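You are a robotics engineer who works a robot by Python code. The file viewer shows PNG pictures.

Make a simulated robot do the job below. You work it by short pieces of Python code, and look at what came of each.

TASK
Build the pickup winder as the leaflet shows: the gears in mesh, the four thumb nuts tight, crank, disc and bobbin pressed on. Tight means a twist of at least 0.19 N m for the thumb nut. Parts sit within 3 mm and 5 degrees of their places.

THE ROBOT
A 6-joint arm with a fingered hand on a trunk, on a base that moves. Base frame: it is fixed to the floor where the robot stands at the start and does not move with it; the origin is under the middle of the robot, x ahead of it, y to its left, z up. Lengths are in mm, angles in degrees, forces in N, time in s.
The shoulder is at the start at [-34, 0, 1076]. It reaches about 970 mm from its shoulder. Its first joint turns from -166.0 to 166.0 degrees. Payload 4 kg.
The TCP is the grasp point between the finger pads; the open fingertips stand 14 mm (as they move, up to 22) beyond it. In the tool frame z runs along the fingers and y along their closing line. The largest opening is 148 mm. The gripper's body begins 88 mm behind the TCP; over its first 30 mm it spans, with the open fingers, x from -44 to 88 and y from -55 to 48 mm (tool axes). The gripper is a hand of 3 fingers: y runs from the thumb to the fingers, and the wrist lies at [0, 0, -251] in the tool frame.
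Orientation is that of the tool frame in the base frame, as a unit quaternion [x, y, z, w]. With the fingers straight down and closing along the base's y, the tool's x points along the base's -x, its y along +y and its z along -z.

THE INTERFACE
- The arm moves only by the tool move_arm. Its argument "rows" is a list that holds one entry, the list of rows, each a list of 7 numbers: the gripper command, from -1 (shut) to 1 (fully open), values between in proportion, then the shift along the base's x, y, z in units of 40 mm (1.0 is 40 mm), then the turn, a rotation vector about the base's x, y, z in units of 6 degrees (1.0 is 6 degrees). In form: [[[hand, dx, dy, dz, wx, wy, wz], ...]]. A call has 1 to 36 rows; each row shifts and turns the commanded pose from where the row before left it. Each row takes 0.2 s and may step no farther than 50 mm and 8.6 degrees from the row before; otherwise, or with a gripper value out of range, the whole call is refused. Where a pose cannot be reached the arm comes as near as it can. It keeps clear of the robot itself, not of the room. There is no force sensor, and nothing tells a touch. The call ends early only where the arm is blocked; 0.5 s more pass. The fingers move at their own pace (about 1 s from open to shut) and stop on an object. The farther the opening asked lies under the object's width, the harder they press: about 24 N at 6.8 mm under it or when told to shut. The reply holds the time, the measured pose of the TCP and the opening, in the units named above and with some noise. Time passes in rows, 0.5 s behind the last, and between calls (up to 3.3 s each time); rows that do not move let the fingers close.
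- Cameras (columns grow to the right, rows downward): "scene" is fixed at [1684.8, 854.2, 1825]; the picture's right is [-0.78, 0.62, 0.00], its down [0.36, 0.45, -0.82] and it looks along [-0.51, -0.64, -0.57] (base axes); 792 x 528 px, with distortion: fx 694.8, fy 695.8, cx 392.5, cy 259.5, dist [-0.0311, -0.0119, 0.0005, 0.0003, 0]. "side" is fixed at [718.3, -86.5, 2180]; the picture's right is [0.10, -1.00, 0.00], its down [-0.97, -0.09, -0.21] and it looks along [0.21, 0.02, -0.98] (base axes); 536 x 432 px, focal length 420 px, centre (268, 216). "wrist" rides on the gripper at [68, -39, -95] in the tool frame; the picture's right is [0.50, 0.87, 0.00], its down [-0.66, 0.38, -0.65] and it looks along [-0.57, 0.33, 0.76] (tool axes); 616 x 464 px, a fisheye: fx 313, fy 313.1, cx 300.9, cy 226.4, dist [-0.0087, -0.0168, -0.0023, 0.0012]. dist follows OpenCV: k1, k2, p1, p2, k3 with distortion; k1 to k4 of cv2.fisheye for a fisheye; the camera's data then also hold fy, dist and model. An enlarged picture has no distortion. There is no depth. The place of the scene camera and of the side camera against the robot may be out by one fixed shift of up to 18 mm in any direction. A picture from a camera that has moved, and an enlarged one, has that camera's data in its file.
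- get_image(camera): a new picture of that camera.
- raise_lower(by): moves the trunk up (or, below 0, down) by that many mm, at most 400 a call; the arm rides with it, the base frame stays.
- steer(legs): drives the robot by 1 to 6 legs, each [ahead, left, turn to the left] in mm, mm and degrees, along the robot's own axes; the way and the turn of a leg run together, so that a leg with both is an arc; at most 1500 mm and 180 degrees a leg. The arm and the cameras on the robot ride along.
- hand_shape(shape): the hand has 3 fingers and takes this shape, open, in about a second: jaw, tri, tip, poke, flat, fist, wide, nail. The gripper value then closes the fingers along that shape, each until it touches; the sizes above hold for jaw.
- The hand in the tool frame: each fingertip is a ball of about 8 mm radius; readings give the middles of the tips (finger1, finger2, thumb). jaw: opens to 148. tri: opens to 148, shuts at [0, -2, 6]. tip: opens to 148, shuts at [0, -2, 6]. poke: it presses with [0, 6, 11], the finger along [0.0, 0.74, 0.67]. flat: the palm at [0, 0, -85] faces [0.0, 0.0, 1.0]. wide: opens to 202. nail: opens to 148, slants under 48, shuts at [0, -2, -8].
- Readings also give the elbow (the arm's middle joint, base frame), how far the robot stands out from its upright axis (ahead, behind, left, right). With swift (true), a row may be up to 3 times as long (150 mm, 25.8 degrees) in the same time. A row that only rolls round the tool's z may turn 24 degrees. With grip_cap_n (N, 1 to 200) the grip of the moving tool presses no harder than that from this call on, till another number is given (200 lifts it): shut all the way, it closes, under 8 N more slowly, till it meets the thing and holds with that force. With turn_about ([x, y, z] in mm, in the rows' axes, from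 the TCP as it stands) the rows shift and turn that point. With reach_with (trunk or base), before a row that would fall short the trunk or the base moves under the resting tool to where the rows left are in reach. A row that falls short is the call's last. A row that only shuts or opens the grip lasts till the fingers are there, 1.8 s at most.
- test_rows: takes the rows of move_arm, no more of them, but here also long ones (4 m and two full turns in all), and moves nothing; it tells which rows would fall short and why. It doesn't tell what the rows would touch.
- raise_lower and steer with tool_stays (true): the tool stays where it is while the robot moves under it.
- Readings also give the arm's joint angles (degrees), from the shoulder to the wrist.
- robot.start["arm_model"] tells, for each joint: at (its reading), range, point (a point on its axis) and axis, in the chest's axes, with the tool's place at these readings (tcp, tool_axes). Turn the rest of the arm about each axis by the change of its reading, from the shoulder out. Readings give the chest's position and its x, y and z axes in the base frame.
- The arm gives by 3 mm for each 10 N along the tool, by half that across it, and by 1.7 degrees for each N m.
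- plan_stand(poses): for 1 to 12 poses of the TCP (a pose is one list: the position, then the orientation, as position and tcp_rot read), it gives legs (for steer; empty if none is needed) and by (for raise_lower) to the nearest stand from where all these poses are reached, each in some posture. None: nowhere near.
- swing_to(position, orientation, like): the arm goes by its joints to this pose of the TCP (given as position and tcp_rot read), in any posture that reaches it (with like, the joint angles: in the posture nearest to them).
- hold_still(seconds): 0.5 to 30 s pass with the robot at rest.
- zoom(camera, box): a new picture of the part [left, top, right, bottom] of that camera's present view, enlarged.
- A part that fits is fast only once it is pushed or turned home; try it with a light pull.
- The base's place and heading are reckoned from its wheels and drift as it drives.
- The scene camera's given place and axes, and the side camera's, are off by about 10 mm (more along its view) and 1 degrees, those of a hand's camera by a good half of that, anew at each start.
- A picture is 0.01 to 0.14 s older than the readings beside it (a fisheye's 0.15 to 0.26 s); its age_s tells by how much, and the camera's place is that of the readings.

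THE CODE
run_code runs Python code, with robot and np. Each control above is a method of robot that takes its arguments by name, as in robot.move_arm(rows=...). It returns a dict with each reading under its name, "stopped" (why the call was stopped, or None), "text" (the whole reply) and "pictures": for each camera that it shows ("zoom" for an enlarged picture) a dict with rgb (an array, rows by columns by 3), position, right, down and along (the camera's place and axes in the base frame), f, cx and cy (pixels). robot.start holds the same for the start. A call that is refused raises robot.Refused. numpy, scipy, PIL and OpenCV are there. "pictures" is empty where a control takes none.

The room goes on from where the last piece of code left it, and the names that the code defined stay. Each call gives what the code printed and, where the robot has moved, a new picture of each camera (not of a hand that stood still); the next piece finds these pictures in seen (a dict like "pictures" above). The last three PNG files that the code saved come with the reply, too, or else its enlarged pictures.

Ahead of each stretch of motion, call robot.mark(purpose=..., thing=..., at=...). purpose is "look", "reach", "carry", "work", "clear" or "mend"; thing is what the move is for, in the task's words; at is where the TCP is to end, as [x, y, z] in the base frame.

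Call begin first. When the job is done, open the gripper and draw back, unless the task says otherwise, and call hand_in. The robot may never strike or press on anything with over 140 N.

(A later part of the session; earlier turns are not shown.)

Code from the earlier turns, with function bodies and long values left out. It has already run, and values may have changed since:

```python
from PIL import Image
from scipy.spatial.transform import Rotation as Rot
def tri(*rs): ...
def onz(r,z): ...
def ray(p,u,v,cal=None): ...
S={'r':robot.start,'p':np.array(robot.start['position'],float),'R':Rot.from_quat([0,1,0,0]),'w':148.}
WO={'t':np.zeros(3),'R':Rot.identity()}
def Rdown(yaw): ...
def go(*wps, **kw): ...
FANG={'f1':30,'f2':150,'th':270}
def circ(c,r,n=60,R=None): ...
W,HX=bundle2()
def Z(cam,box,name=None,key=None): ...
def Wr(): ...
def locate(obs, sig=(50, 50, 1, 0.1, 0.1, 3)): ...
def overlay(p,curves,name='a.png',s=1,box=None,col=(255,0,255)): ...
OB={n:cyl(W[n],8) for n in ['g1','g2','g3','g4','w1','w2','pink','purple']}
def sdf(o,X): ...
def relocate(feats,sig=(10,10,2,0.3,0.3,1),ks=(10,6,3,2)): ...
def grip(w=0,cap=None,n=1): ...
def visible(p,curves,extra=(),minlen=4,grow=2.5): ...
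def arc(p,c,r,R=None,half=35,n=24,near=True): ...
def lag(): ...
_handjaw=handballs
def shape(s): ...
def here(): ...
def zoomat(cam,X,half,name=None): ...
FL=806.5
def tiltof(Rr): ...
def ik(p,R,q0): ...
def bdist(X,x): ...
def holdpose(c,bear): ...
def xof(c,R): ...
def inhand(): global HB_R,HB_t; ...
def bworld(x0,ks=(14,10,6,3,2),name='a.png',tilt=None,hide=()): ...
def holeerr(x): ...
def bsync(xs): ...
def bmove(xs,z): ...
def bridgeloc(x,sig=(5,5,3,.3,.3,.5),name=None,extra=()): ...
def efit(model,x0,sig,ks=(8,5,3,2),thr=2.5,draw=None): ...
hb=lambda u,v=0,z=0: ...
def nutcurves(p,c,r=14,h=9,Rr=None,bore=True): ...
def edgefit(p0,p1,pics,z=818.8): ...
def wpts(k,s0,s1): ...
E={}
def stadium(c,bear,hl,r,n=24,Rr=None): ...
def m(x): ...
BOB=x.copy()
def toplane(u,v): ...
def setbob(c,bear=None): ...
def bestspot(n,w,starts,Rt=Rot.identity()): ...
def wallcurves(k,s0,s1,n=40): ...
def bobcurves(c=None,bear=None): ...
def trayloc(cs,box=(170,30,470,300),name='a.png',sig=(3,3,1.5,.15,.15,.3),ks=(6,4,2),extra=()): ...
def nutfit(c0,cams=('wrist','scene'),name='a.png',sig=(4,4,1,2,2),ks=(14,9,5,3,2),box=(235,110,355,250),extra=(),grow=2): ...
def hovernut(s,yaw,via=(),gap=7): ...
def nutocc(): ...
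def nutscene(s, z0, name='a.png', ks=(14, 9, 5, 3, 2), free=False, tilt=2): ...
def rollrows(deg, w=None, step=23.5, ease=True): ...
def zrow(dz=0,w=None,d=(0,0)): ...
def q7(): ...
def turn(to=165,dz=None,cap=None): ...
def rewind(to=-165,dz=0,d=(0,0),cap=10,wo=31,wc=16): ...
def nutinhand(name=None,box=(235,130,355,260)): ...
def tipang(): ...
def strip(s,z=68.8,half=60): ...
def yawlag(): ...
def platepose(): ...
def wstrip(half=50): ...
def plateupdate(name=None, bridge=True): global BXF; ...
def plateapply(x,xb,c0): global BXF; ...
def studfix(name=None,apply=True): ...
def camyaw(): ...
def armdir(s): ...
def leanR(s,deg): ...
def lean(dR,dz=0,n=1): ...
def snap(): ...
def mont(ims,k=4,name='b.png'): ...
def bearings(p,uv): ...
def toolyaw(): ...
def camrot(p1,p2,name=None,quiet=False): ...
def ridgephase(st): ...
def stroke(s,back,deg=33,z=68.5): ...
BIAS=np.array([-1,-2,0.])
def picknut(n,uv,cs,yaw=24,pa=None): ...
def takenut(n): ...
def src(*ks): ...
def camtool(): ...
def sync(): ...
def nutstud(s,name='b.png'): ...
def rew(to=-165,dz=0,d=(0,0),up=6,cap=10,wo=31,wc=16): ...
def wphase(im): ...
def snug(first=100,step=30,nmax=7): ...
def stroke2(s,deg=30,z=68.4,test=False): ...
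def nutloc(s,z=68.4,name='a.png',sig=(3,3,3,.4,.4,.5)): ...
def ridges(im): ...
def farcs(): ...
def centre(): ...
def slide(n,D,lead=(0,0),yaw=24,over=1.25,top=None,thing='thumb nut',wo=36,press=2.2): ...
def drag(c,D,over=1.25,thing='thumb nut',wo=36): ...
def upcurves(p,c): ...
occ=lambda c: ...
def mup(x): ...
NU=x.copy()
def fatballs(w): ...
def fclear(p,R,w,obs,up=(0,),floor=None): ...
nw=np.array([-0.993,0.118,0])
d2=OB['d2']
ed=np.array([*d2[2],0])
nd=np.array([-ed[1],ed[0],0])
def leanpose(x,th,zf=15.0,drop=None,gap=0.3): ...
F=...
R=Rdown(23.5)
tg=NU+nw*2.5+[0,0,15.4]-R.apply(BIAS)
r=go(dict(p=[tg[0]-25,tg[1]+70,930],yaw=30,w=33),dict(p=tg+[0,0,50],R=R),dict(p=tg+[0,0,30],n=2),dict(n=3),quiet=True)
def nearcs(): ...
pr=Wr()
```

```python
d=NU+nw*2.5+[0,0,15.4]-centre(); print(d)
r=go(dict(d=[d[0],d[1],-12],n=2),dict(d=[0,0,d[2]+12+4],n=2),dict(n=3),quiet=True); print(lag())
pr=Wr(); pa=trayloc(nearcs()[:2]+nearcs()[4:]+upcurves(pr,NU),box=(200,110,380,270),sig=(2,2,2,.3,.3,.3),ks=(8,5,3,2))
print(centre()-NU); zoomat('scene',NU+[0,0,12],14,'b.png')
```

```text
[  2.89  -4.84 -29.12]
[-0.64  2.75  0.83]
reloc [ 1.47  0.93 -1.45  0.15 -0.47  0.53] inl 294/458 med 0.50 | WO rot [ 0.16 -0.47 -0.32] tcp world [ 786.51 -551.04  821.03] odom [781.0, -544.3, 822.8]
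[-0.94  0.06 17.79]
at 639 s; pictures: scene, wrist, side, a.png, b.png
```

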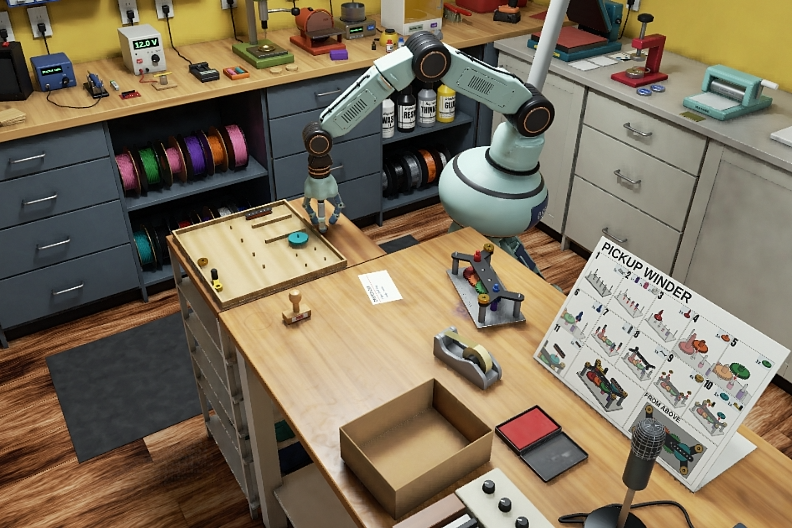

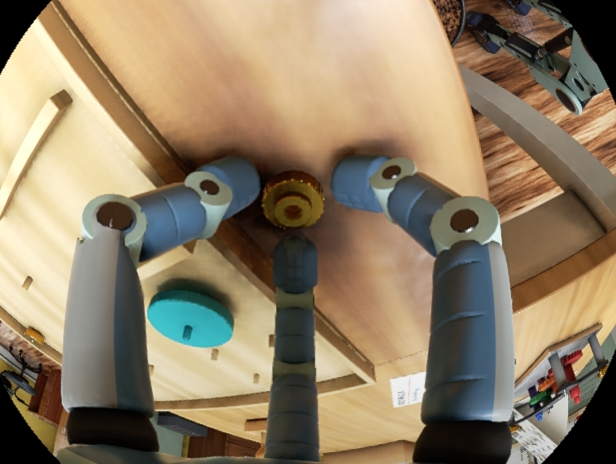

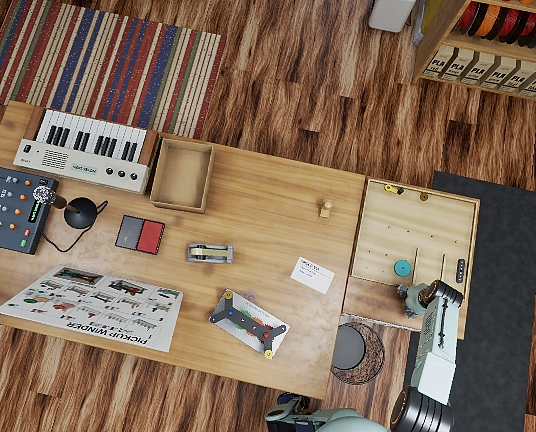

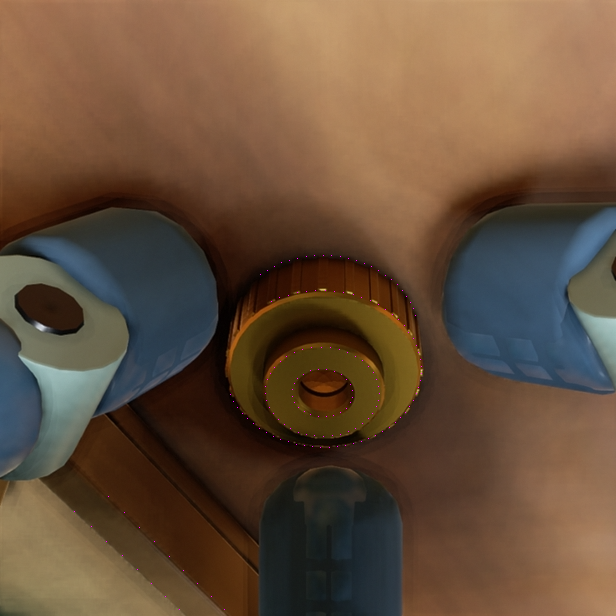

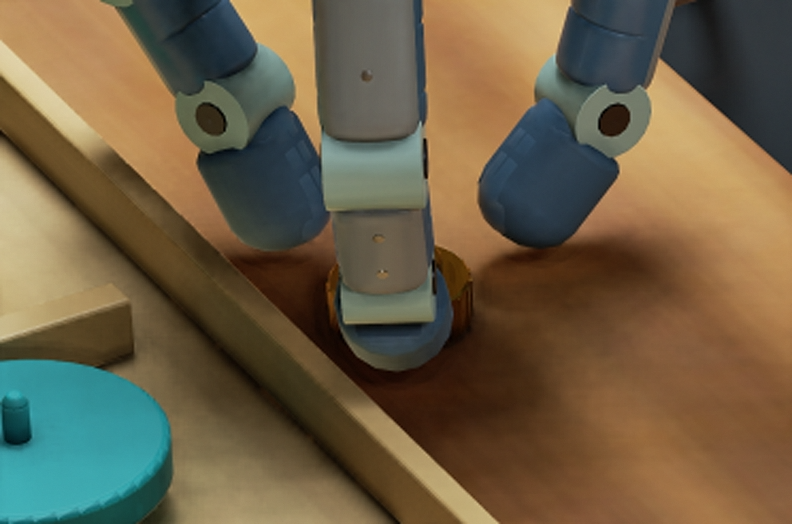

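```python
go(dict(d=[-0.7,0,-3.6],n=1),dict(n=1),quiet=True); print(lag())
r=grip(17,9); i0=snap()
r=go(dict(d=[-1.5,0,6],n=1),dict(d=[0,0,20],n=2),dict(n=3)); mont([i0,snap()],2); print(tipang())
zoomat('scene',NU+[0,0,35],14,'a.png')
```

```text
[ 2.06  1.95 -0.67]
t 640.6 pos [781.9, -544.2, 818.9] cmd [ 780.94 -547.05  818.37] rot err [0.58 0.59 0.04] yaw 24.02 w 21.1 stopped None
  tips [[12.9, 8.5, 4.2], [-14.6, 7.5, 5.3], [0.1, -17.1, 5.6]] q [131.4, 60.0, 0.0, 77.3, 9.9, 50.3, -140.0] base [198.2, -310.7, 112.4]
t 642.3 pos [778.4, -545.4, 845.9] cmd [ 779.44 -547.06  844.37] rot err [0.58 0.59 0.04] yaw 24.02 w 18.8 stopped None
  tips [[11.0, 5.4, 3.4], [-10.2, 6.6, 2.4], [0.2, -14.3, 4.0]] q [131.8, 57.3, 0.0, 77.9, 9.5, 52.4, -139.9] base [198.2, -310.7, 112.4]
(array([-3.9, -2.9,  0.8]), np.float64(-2.0), np.float64(12.9))
at 642 s; pictures: scene, wrist, side, b.png, a.png
```

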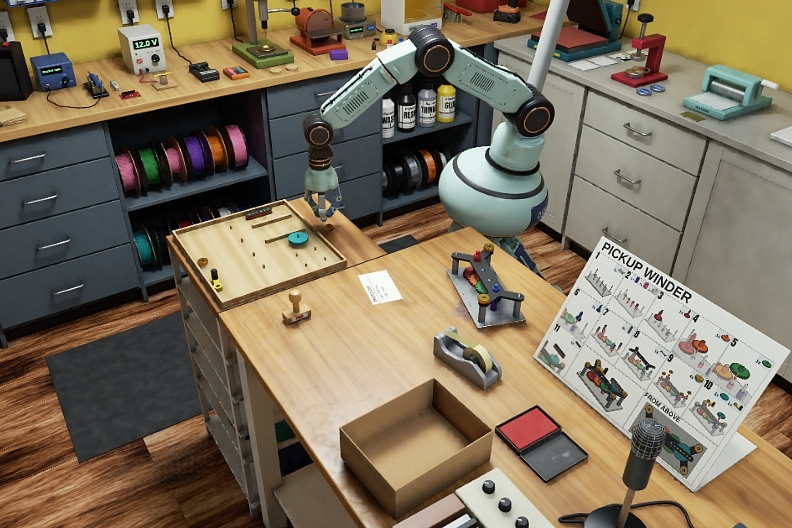

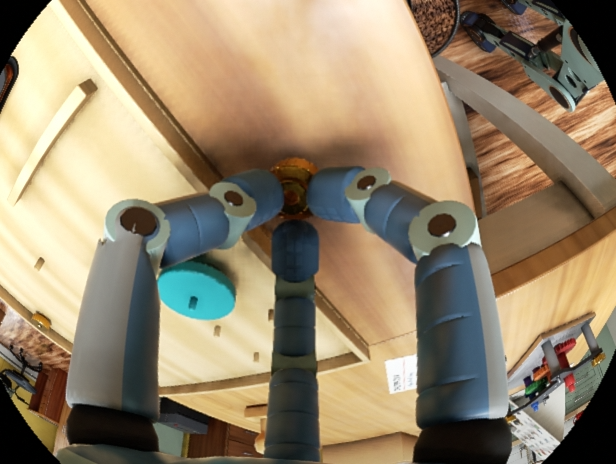

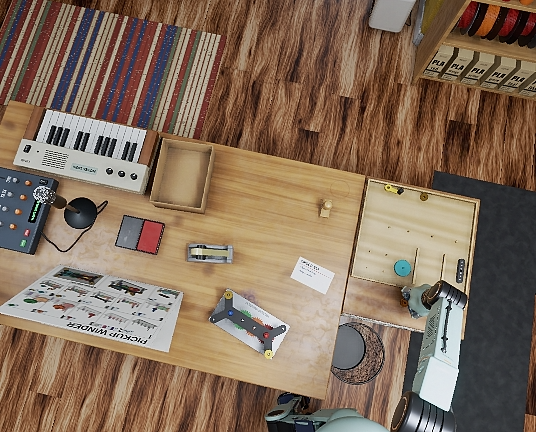

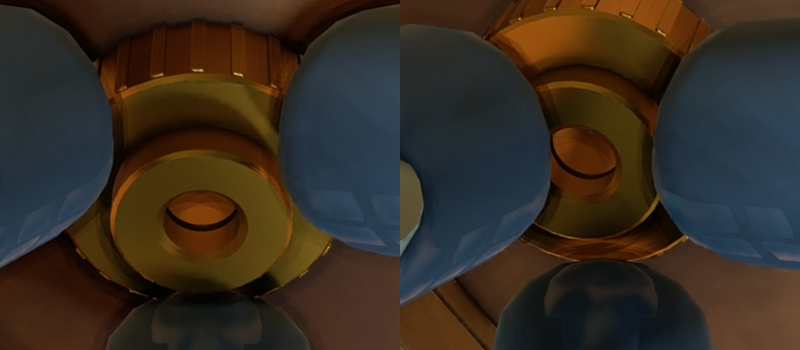

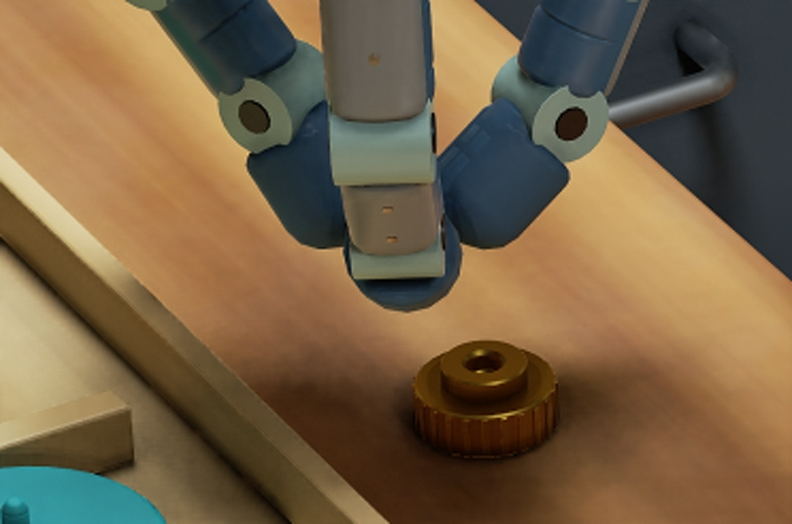

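```python
ps=zoomat('scene',NU+[0,0,35],14); Xc=onz(ray(ps,483,361),813.6); ps=zoomat('scene',Xc,13); pw=Z('wrist',(235,110,355,250))
x,q=efit(lambda x:[(ps,C) for C in upcurves(ps,np.array([*x,801.2]))],Xc[:2],[2,2],ks=(8,5,3,2)); NU=np.array([*x,801.2]); print(NU,q,'from wall',(NU-np.array([819.9,-550.3,801.2]))@nw)
overlay(ps,upcurves(ps,NU),'a.png'); overlay(pw,upcurves(pw,NU),'b.png')
def nailballs(w):
    r=w/2+8; dr=r-22; out=[]
    for f,a in FANG.items():
        J=np.array([[38,-88],[64.3,-43],[49,-14],[21.5,-8]] if f=='th' else [[38,-88],[59.4,-43.5],[41.7,-14],[22,-8]],float)+np.array([[0,0],[.3,0],[.85,0],[1,0]])*dr
        e=np.array([np.cos(np.radians(a)),np.sin(np.radians(a))]); n=np.array([-e[1],e[0]])
        for i,rad in[(0,10),(1,9.)]:
            for s in np.linspace(0,1,7): q=J[i]*(1-s)+J[i+1]*s; out.append([*(q[0]*e),q[1],rad])
        u=(J[2]-J[3])/np.linalg.norm(J[2]-J[3]); out.append([*(J[3][0]*e),J[3][1],8.3])
        for s in (2,5,8,11,13): q=J[3]+u*s+[0.5,0.5]; out.append([*(q[0]*e),q[1],10.3 if s>2 else 9.5])
        for (rr,z),rad in zip(J[1:3],(10.5,8.7)):
            for sg in(-1,1):
                for ph in np.linspace(0,6.283,12,endpoint=False): out.append([*((rr+rad*np.cos(ph))*e+sg*10*n),z+rad*np.sin(ph),.5])
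    return np.vstack([out,fatballs(30)[-50:]])
def bclear(B,p,R,obs,up=(0,),floor=None):
    X=np.asarray(p)+R.apply(B[:,:3]); X=X[None]+np.array([[0,0,u] for u in up])[:,None,:]
    d={k:round(float((sdf(o,X)-B[:,3]).min()),1) for k,o in obs.items()}
    if floor: d['floor']=round(float((X[...,2]-B[:,3]).min()-floor),1)
    return dict(sorted(d.items(),key=lambda kv:kv[1])[:4])
for yaw in(23.5,10,-6.5,-96.5): print(yaw,bclear(nailballs(36),NU+[0,0,1.5],Rdown(yaw),OB,up=(0,5,10),floor=801.2))
```

```text
[ 775.7  -543.07  801.2 ] inl 97/164 med 0.58 from wall 44.74398663916018
23.5 {'floor': -0.2, 'wN': 4.8, 'd1': 35.1, 'disc': 44.3}
10 {'wN': -0.2, 'floor': -0.2, 'disc': 31.3, 'd1': 44.1}
-6.5 {'wN': -5.1, 'floor': -0.2, 'disc': 21.6, 'd1': 31.4}
-96.5 {'floor': -0.2, 'wN': 8.4, 'd1': 35.1, 'disc': 44.3}
at 642 s; pictures: a.png, b.png
```

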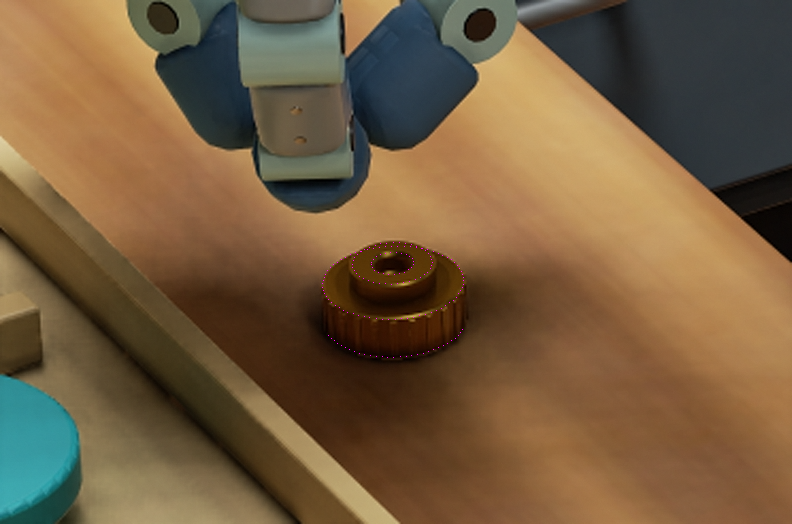

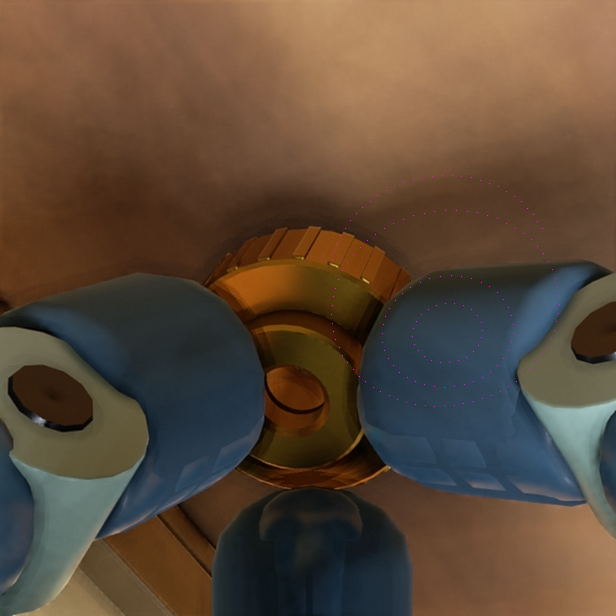

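```python
robot.mark(purpose='mend',thing='thumb nut',at=[float(v) for v in NU+[0,0,1.5]])
R=Rdown(23.5); tg=NU+[0,0,1.5]-R.apply(BIAS); d=tg-here()
go(dict(d=[d[0],d[1],10],w=60,n=2),quiet=True)
shape('nail')
r=go(dict(d=[0,0,-14],w=36,n=4),dict(d=[0,0,-14],n=2),dict(n=3),quiet=True); print(r['width'],r['fingertips'],here()-NU)
pr=Wr(); pa=trayloc(nearcs()[:2]+nearcs()[4:]+upcurves(pr,NU),box=(200,90,380,250),sig=(2,2,2,.3,.3,.3),ks=(10,6,3,2))
print(centre()-NU); zoomat('scene',NU+[0,0,20],14,'b.png')
```

```text
t 644.1 pos [769.8, -534.5, 853.2] cmd [ 769.47 -536.62  854.37] rot err [0.58 0.59 0.04] yaw 24.02 w 142.2 stopped None
  tips [[70.6, 39.9, 5.8], [-69.7, 41.3, 6.2], [0.2, -81.5, 7.0]] q [131.2, 54.7, 0.0, 81.3, 9.7, 51.5, -139.6] base [198.2, -310.7, 112.4]
43.6 [[22.0, 12.9, -8.8], [-20.6, 11.9, -8.8], [-0.1, -30.1, -5.5]] [-0.74  1.89 23.43]
reloc [-0.89  0.61 -0.21  0.29 -0.49  0.04] inl 316/475 med 0.56 | WO rot [ 0.29 -0.49 -0.28] tcp world [ 774.07 -540.57  824.42] odom [769.4, -534.5, 826.4]
[-0.26  1.22 21.9 ]
at 646 s; pictures: scene, wrist, side, a.png, b.png
```

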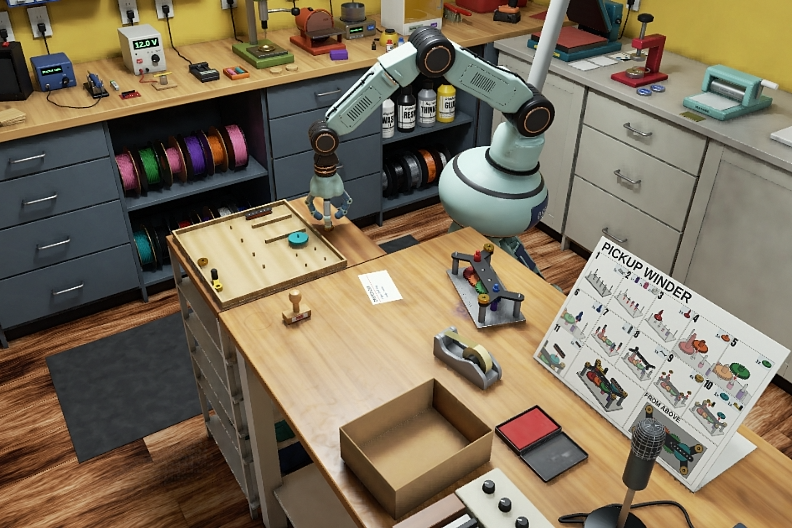

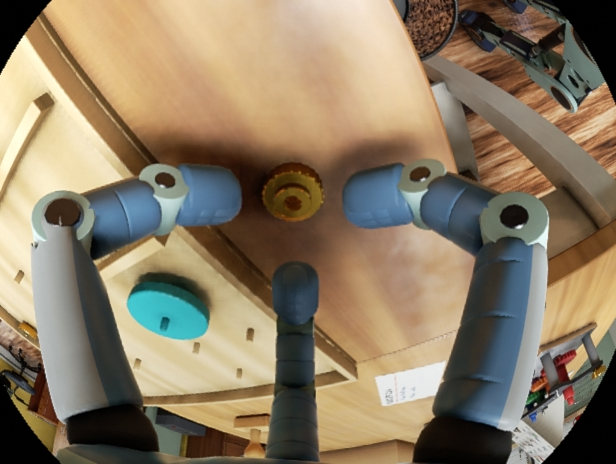

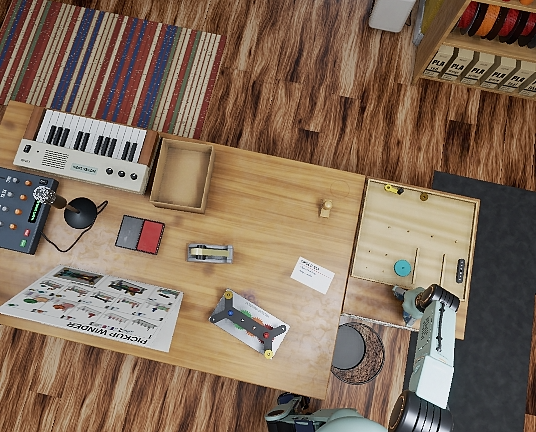

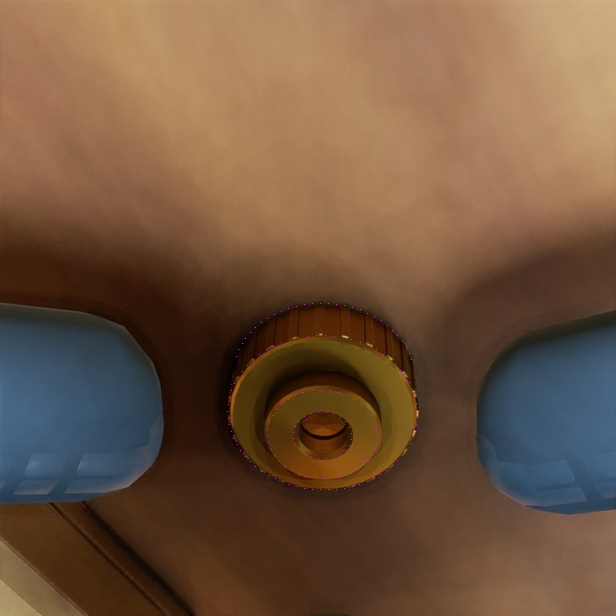

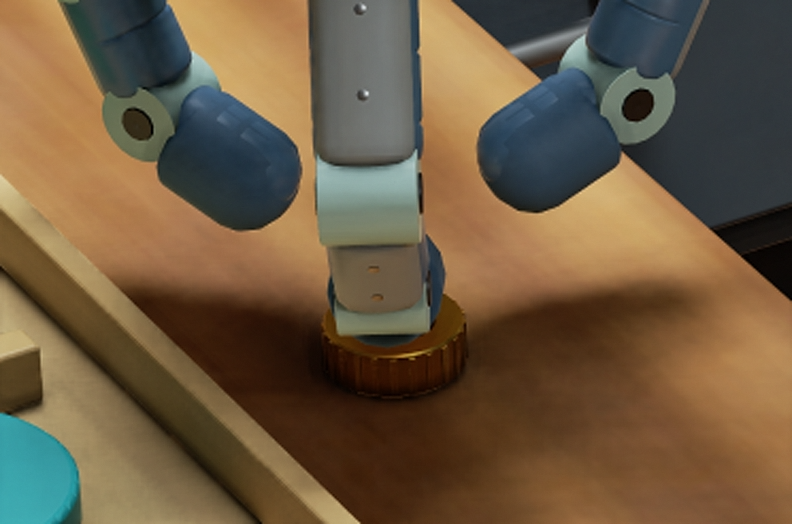

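```python
d=NU+[0,0,0.3]-centre(); print(d)
r=go(dict(d=[d[0],d[1],-12],n=2),dict(d=[0,0,d[2]+12],n=2),dict(n=3),quiet=True); print(r['width'],r['fingertips'],lag())
pr=Wr(); pa=trayloc(nearcs()[:2]+nearcs()[4:]+upcurves(pr,NU),box=(200,140,380,300),sig=(2,2,2,.3,.3,.3),ks=(10,6,3,2))
print(centre()-NU); zoomat('scene',NU+[0,0,12],14,'b.png')
```

```text
[  0.26  -1.22 -21.6 ]
36.1 [[22.1, 13.4, -8.5], [-21.4, 13.5, -6.9], [-0.2, -25.9, -8.3]] [ 1.27  0.54 -1.27]
reloc [ 1.25 -0.3   0.04  0.35 -0.18  0.12] inl 265/460 med 0.56 | WO rot [ 0.36 -0.18 -0.16] tcp world [ 776.91 -543.67  801.56] odom [771.0, -537.3, 803.5]
[ 0.13 -0.14 -0.95]
at 648 s; pictures: scene, wrist, side, a.png, b.png
```

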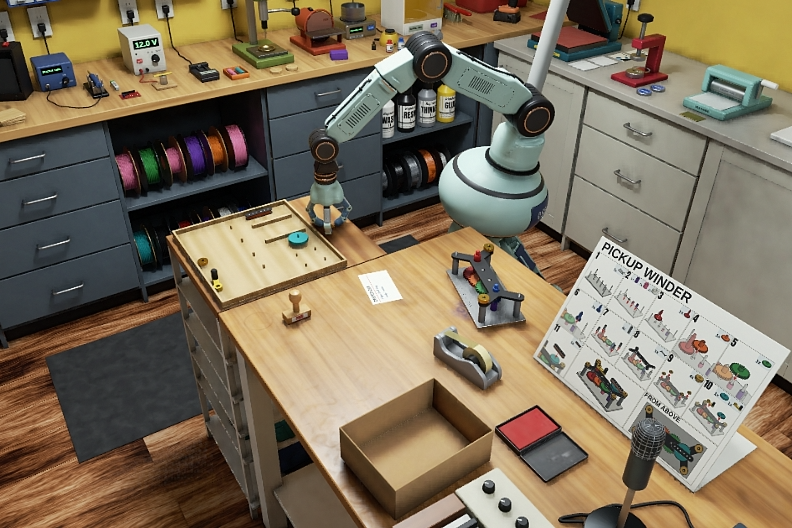

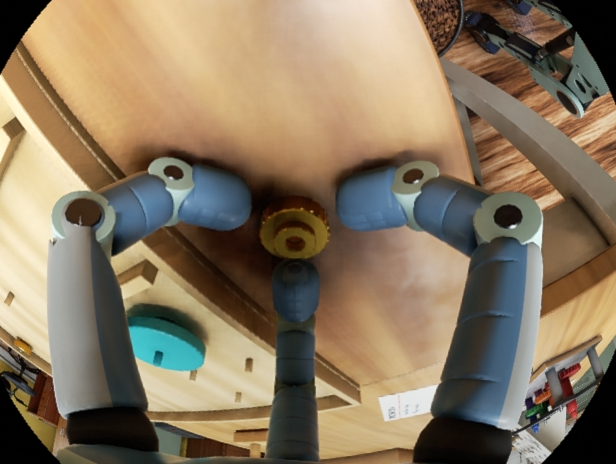

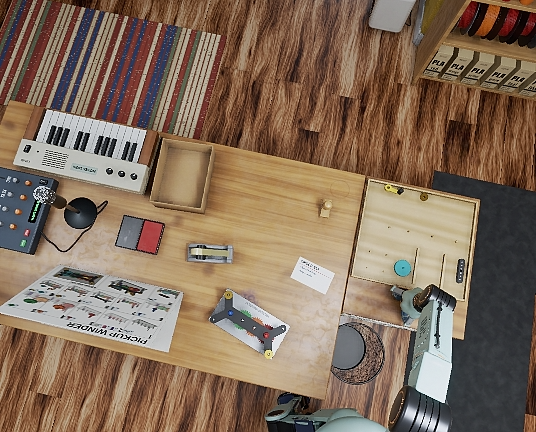

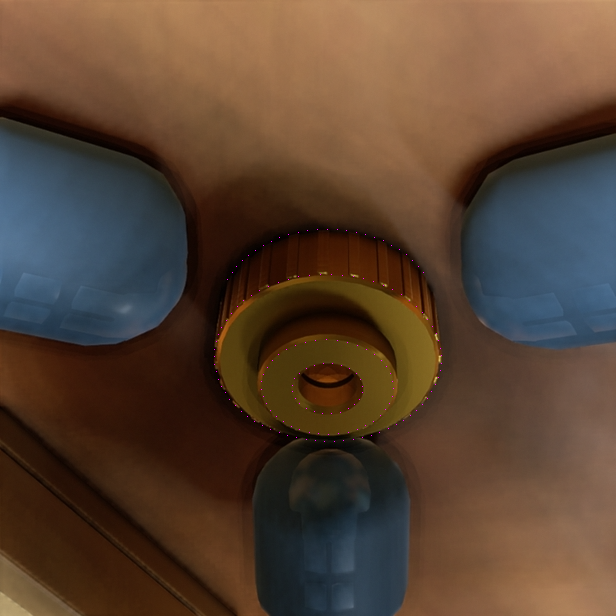

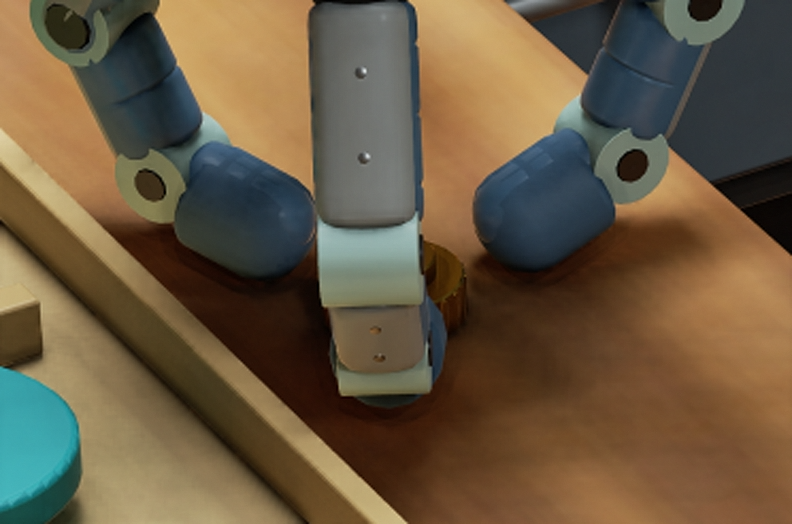

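```python
go(dict(d=[0,0,-0.8],n=1),quiet=True)
r=grip(0,5); bx=(235,160,355,290); i0=Z('wrist',bx)['rgb']
r=go(dict(d=[0,0,8],n=1),dict(n=4)); i1=Z('wrist',bx)['rgb']; mont([i0,i1],2); print(tipang())
zoomat('scene',NU+[0,0,12],14,'a.png')
```

```text
t 649.6 pos [770.1, -537.2, 804.4] cmd [ 769.73 -537.84  803.97] rot err [0.58 0.59 0.04] yaw 24.02 w 21.4 stopped None
  tips [[14.8, 8.6, -7.3], [-16.1, 9.0, -8.6], [-0.1, -19.4, -8.3]] q [130.8, 59.6, 0.0, 81.3, 10.6, 46.7, -140.3] base [198.2, -310.7, 112.4]
t 650.9 pos [771.1, -536.0, 810.2] cmd [ 769.73 -537.84  811.97] rot err [0.58 0.59 0.04] yaw 24.02 w 21.3 stopped None
  tips [[15.0, 7.6, -8.6], [-14.8, 8.6, -8.5], [-0.1, -19.4, -8.3]] q [130.8, 58.9, 0.0, 81.3, 10.4, 47.4, -140.2] base [198.2, -310.7, 112.4]
(array([-3.1, -0.2, -0.3]), np.float64(-1.2), np.float64(17.8))
at 651 s; pictures: scene, wrist, side, b.png, a.png
```

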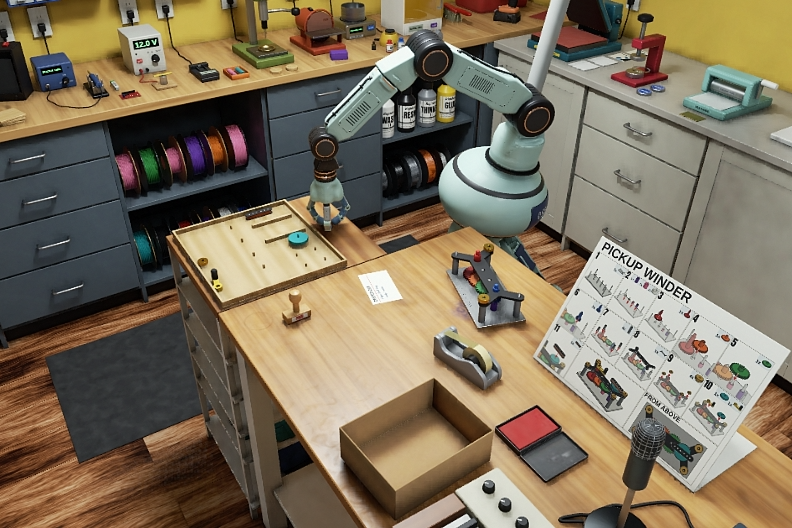

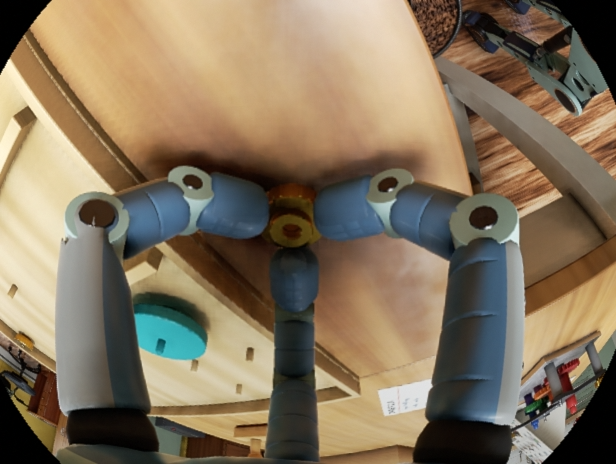

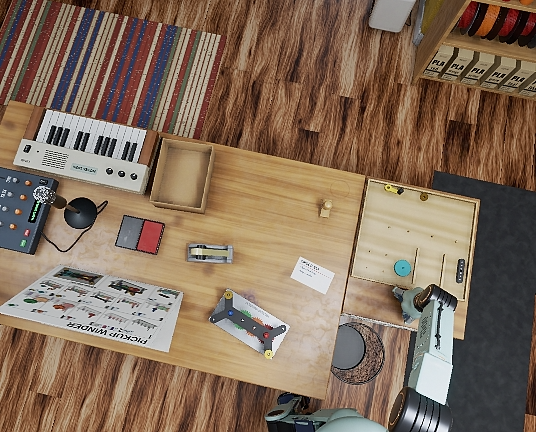

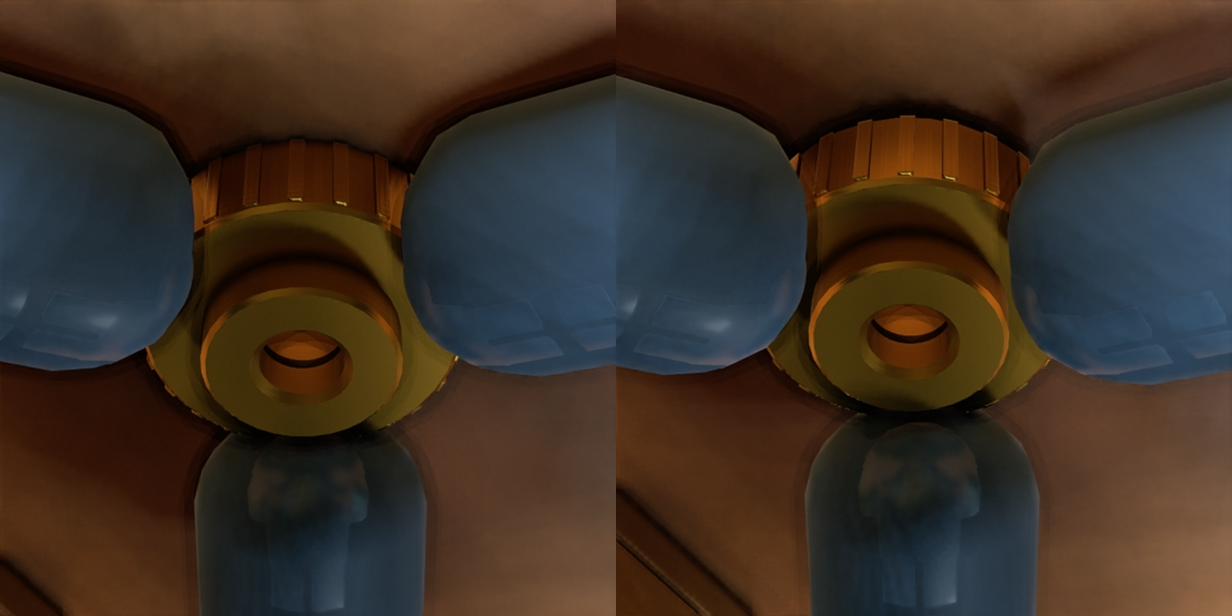

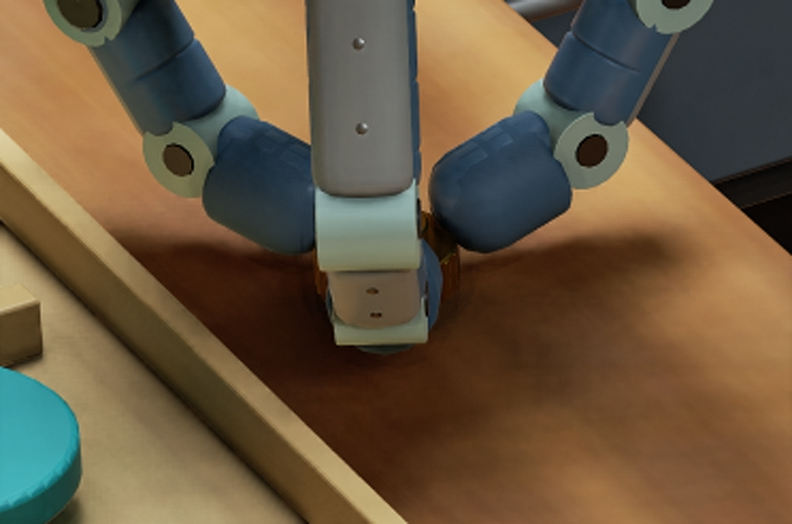

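```python
def sim2d(L0,th0,mu,gap=0.7,T=0.6,H=11.7,Wd=7.6):
    # s: away from the divider face, h: up; body axes: a along the underside toward the raised end, b toward the collar
    Vb=np.array([[-13,-5],[13,-5],[13,3.3],[7.5,7.4],[-7.5,7.4],[-13,3.3]],float); I=13**2/4+8.3**2/12+4; g=9810.; k=4e6; c=1500.; dt=2e-5
    th=np.radians(th0); ax=lambda t:(np.array([-np.cos(t),np.sin(t)]),np.array([np.sin(t),np.cos(t)]))
    a,b=ax(th); x=np.array([0,H])+b*(5+gap)+a*(13-L0); v=np.zeros(2); om=0
    for i in range(int(T/dt)):
        a,b=ax(th); F=np.array([0,-g]); M=0; cons=[]
        for q in Vb:
            r=q[0]*a+q[1]*b; p=x+r
            if p[1]<0: cons.append((r,np.array([0,1.]),-p[1]))
            elif -Wd<p[0]<0 and p[1]<H: cons.append((r,np.array([0,1.]),H-p[1]) if H-p[1]<-p[0] else (r,np.array([1.,0]),-p[0]))
        r=np.array([0,H])-x
        if abs(r@a)<13 and -5<r@b<-3: cons.append((r,b,r@b+5))
        for r,n,pen in cons:
            vp=v+om*np.array([r[1],-r[0]]); fn=max(0,k*pen-c*(vp@n)); t=np.array([n[1],-n[0]]); f=fn*n-t*np.clip(8000*(vp@t),-mu*fn,mu*fn); F=F+f; M+=r[1]*f[0]-r[0]*f[1]
        v=v+F*dt; om+=M/I*dt; x=x+v*dt; th+=om*dt
    return round(np.degrees(th)),round(x[0],1)
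for mu in(0.3,0.5,0.9): print(mu,[(L0,sim2d(L0,28,mu,T=.45)) for L0 in(10.5,12,13.5,15,17)])
```

```text
0.3 [(10.5, (35, np.float64(8.7))), (12, (46, np.float64(5.8))), (13.5, (47, np.float64(5.7))), (15, (42, np.float64(6.7))), (17, (37, np.float64(8.1)))]
0.5 [(10.5, (180, np.float64(31.5))), (12, (180, np.float64(31.6))), (13.5, (50, np.float64(5.3))), (15, (46, np.float64(5.8))), (17, (41, np.float64(7.0)))]
0.9 [(10.5, (180, np.float64(26.6))), (12, (180, np.float64(28.4))), (13.5, (180, np.float64(30.9))), (15, (48, np.float64(5.6))), (17, (41, np.float64(6.9)))]
at 651 s; pictures: none, as the robot has not moved
```

```python
def leanpose2(x,th,L0,gap=0.7,nt=np.array([-1,-2,0.5])):
    F=np.array([*d2[1],FL])+ed*(x-d2[1][0])/ed[0]+nd*E['d2'][2]; H=E['d2'][0][2]-FL
    R=Rot.from_rotvec(-np.radians(th)*ed)*Rdown(np.degrees(np.arctan2(ed[1],ed[0]))); a=R.apply([0,-1,0]); b=R.apply([0,0,-1])
    c=F+[0,0,H]+b*gap+a*(13-L0); return c-R.apply(nt),R,c,F
pL,RL,cL,FD=leanpose2(874,28,12.7); print(pL,cL,bclear(nailballs(26),pL+RL.apply(BIAS),RL,OB,floor=FL),bclear(nailballs(36),pL+RL.apply(BIAS),RL,OB,floor=FL),ik(pL,RL,[120,79,0,48,-40,60,-80]))
robot.mark(purpose='mend',thing='thumb nut',at=[float(v) for v in pL])
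h0=here()
r=go(dict(d=[0,0,24],n=3),dict(p=[h0[0]+25,h0[1]-30,846],R=Rdown(15),v=25),dict(p=pL+[0,0,26],R=RL,v=25,vr=6),dict(p=pL+[0,0,12],n=2),dict(n=3),quiet=True); print(r['width'],r['fingertips'],r['joint angles'])
pr=Wr(); overlay(pr,nearcs()+bobcurves()+wallcurves('wR',-170,170,80),'a.png',2); zoomat('scene',cL+[0,0,10],14,'b.png')
```

```text
[ 873.68 -655.36  818.5 ] [ 874.44 -657.47  819.  ] {'floor': 3.5, 'd2': 5.0, 'wN': 13.0, 'bob': 25.7} {'floor': 2.5, 'd2': 7.1, 'wN': 9.3, 'bob': 24.5} (array([127.08,  77.92,   0.  ,  43.26, -22.75,  62.29, -88.08]), np.float64(2.4488144845236093e-10))
20.3 [[13.8, 7.8, -8.7], [-14.8, 8.6, -8.5], [-0.6, -18.8, -8.0]] [127.5, 77.8, 0.0, 41.2, -21.4, 64.6, -89.5]
at 654 s; pictures: scene, wrist, side, a.png, b.png
```

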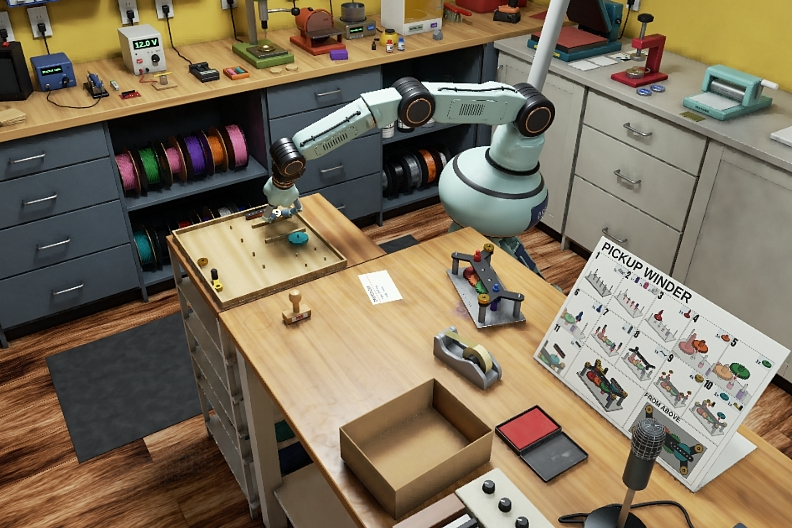

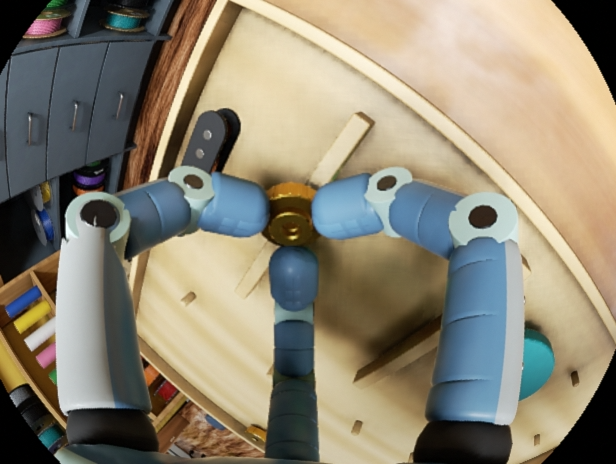

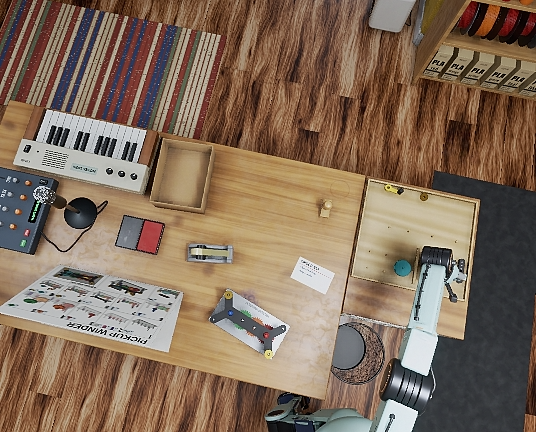

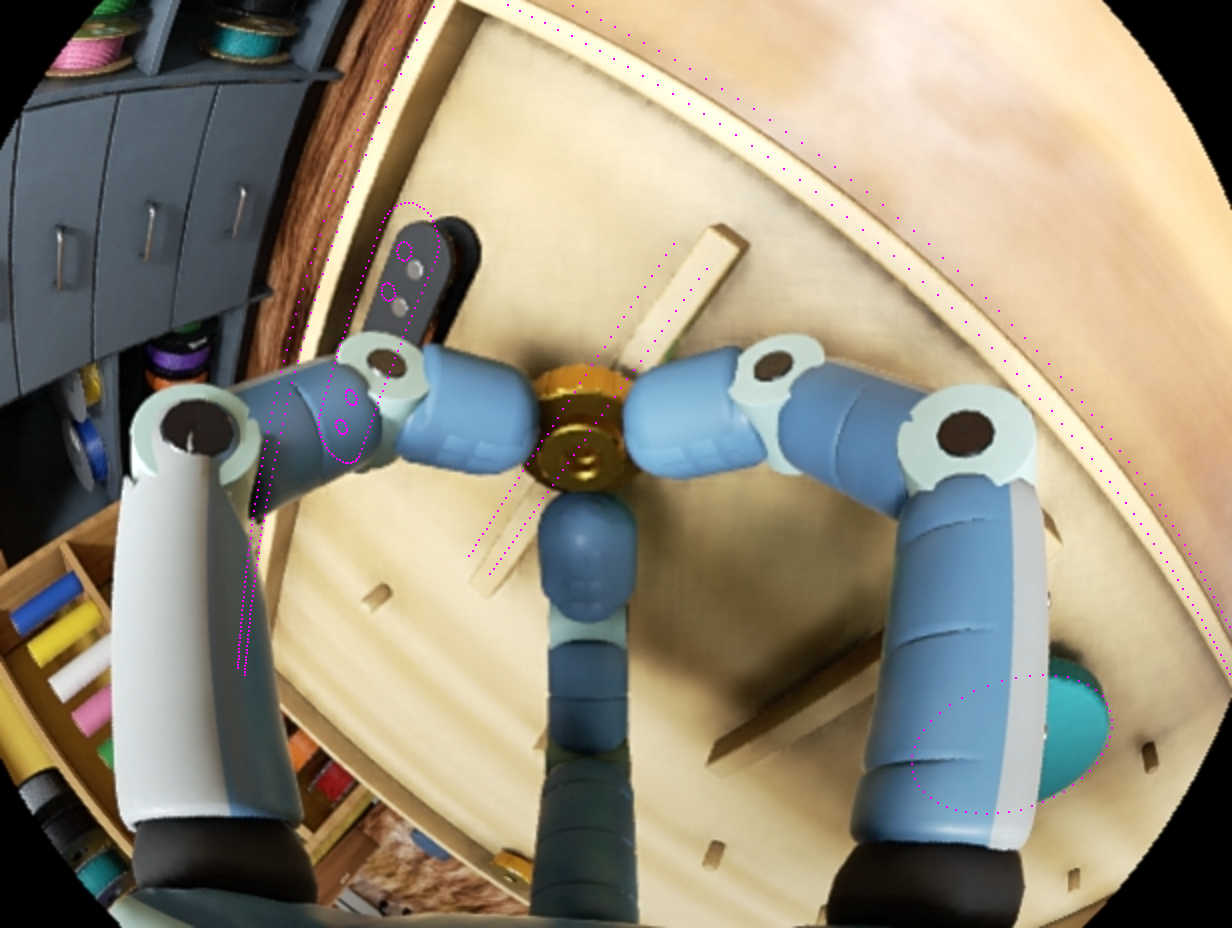

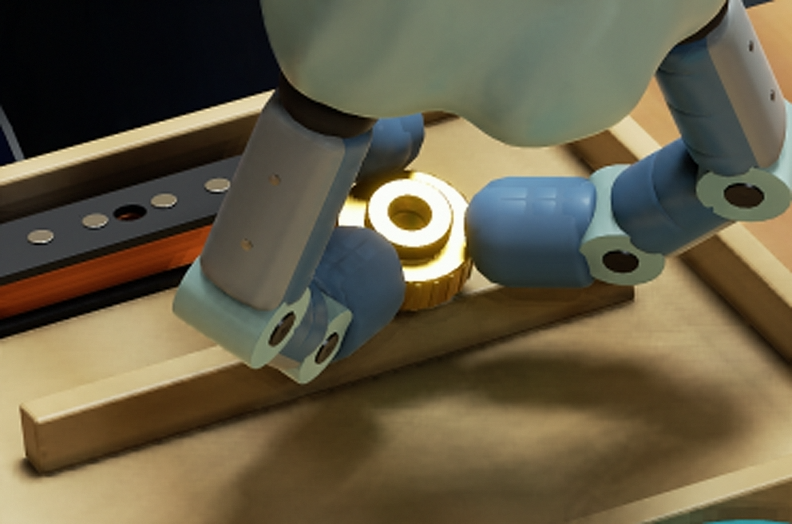

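```python
pr=Wr(); eb=np.array([np.cos(np.radians(BOB[3])),np.sin(np.radians(BOB[3])),0]); print(BOB,W['bob'])
locate([(pr,W['bob']-eb*2.5*BOB[7],(207.5,134.5)),(pr,W['bob']-eb*1.5*BOB[7],(200,153.5))],sig=(8,8,2,.3,.3,.3))
cs=nearcs()+bobcurves()+wallcurves('wR',-170,170,80)
def trayloc2(cs,box,sig=(3,3,2,.4,.4,.4),ks=(8,5,3,2),extra=(),name='a.png'):
    pr=Wr(); pa=Z('wrist',box); feats=[(p,C) for p in(pr,pa) for C in visible(p,cs,extra,grow=3.5)]
    relocate(feats,sig=sig,ks=ks)
    if name: overlay(pr,[C for p,C in feats if p is pr],name,2)
    return pa
t,R=camtool(); occ=[[*(t+R.apply([-1+8*np.cos(a),-2+8*np.sin(a),-4])),7] for a in np.linspace(0,6.28,10)]
trayloc2(cs,(170,70,420,320),extra=occ)
t,R=camtool(); pw=Z('wrist',(235,160,355,290)); ps=zoomat('scene',cL+[0,0,14],12)
def upc(p,c,Rr):
    up=Rr.apply([0,0,1.]); return [circ(c+8.3*up,12.7,70,Rr),circ(c+12.4*up,7.1,40,Rr),circ(c+12.4*up,3.9,24,Rr),arc(p,c+0.3*up,13.05,Rr,50,30)]
Xs=ray(zoomat('scene',cL+[0,0,10],14),407,207); Xw=ray(pr,291,229); Xc,e=tri(Xs,Xw); print(Xc,e)
R0=Rot.from_rotvec(-np.radians(28)*ed); c0=Xc-R0.apply([0,0,12.4])
L=[(p,R0.inv().apply(C-c0)) for p in(pw,ps) for C in visible(p,upc(p,c0,R0),grow=0)]
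mN=lambda x:[(p,x[:3]+(Rot.from_rotvec(np.radians([x[3],x[4],0]))*R0).apply(Q)) for p,Q in L]
x,q=efit(mN,[*c0,0,0],[2,2,2,4,4],ks=(12,8,5,3,2)); print(x,q,'to go',cL-x[:3],'in tool',R.inv().apply(x[:3]-t))
Image.fromarray(np.hstack([np.array(overlay(p,[C for q_,C in mN(x) if q_ is p]+wallcurves('d2',-55,55,110),None))[:524] for p in(pw,ps)])).save('b.png')
```

```text
[ 896.13 -719.59  819.34   -6.01   31.92    8.95    3.06   11.63    2.19] [ 896.13 -719.59  819.34]
corr [-2.51 -4.71  0.52 -0.01 -0.01 -0.  ] res [[0.3, -0.5], [-0.3, 0.5]]
reloc [-0.98  1.59  2.43  0.13  0.13 -0.5 ] inl 398/463 med 0.40 | WO rot [ 0.12  0.12 -0.66] tcp world [ 871.61 -659.16  834.5 ] odom [869.5, -649.4, 833.5]
[ 871.63 -656.69  839.98] [0.6222447171482871, 0.6222447171481924]
[ 871.39 -661.59  828.39    2.28   -1.3 ] inl 116/250 med 0.49 to go [ 3.05  4.12 -9.39] in tool [-0.49 -3.58  4.63]
at 654 s; pictures: a.png, b.png
```

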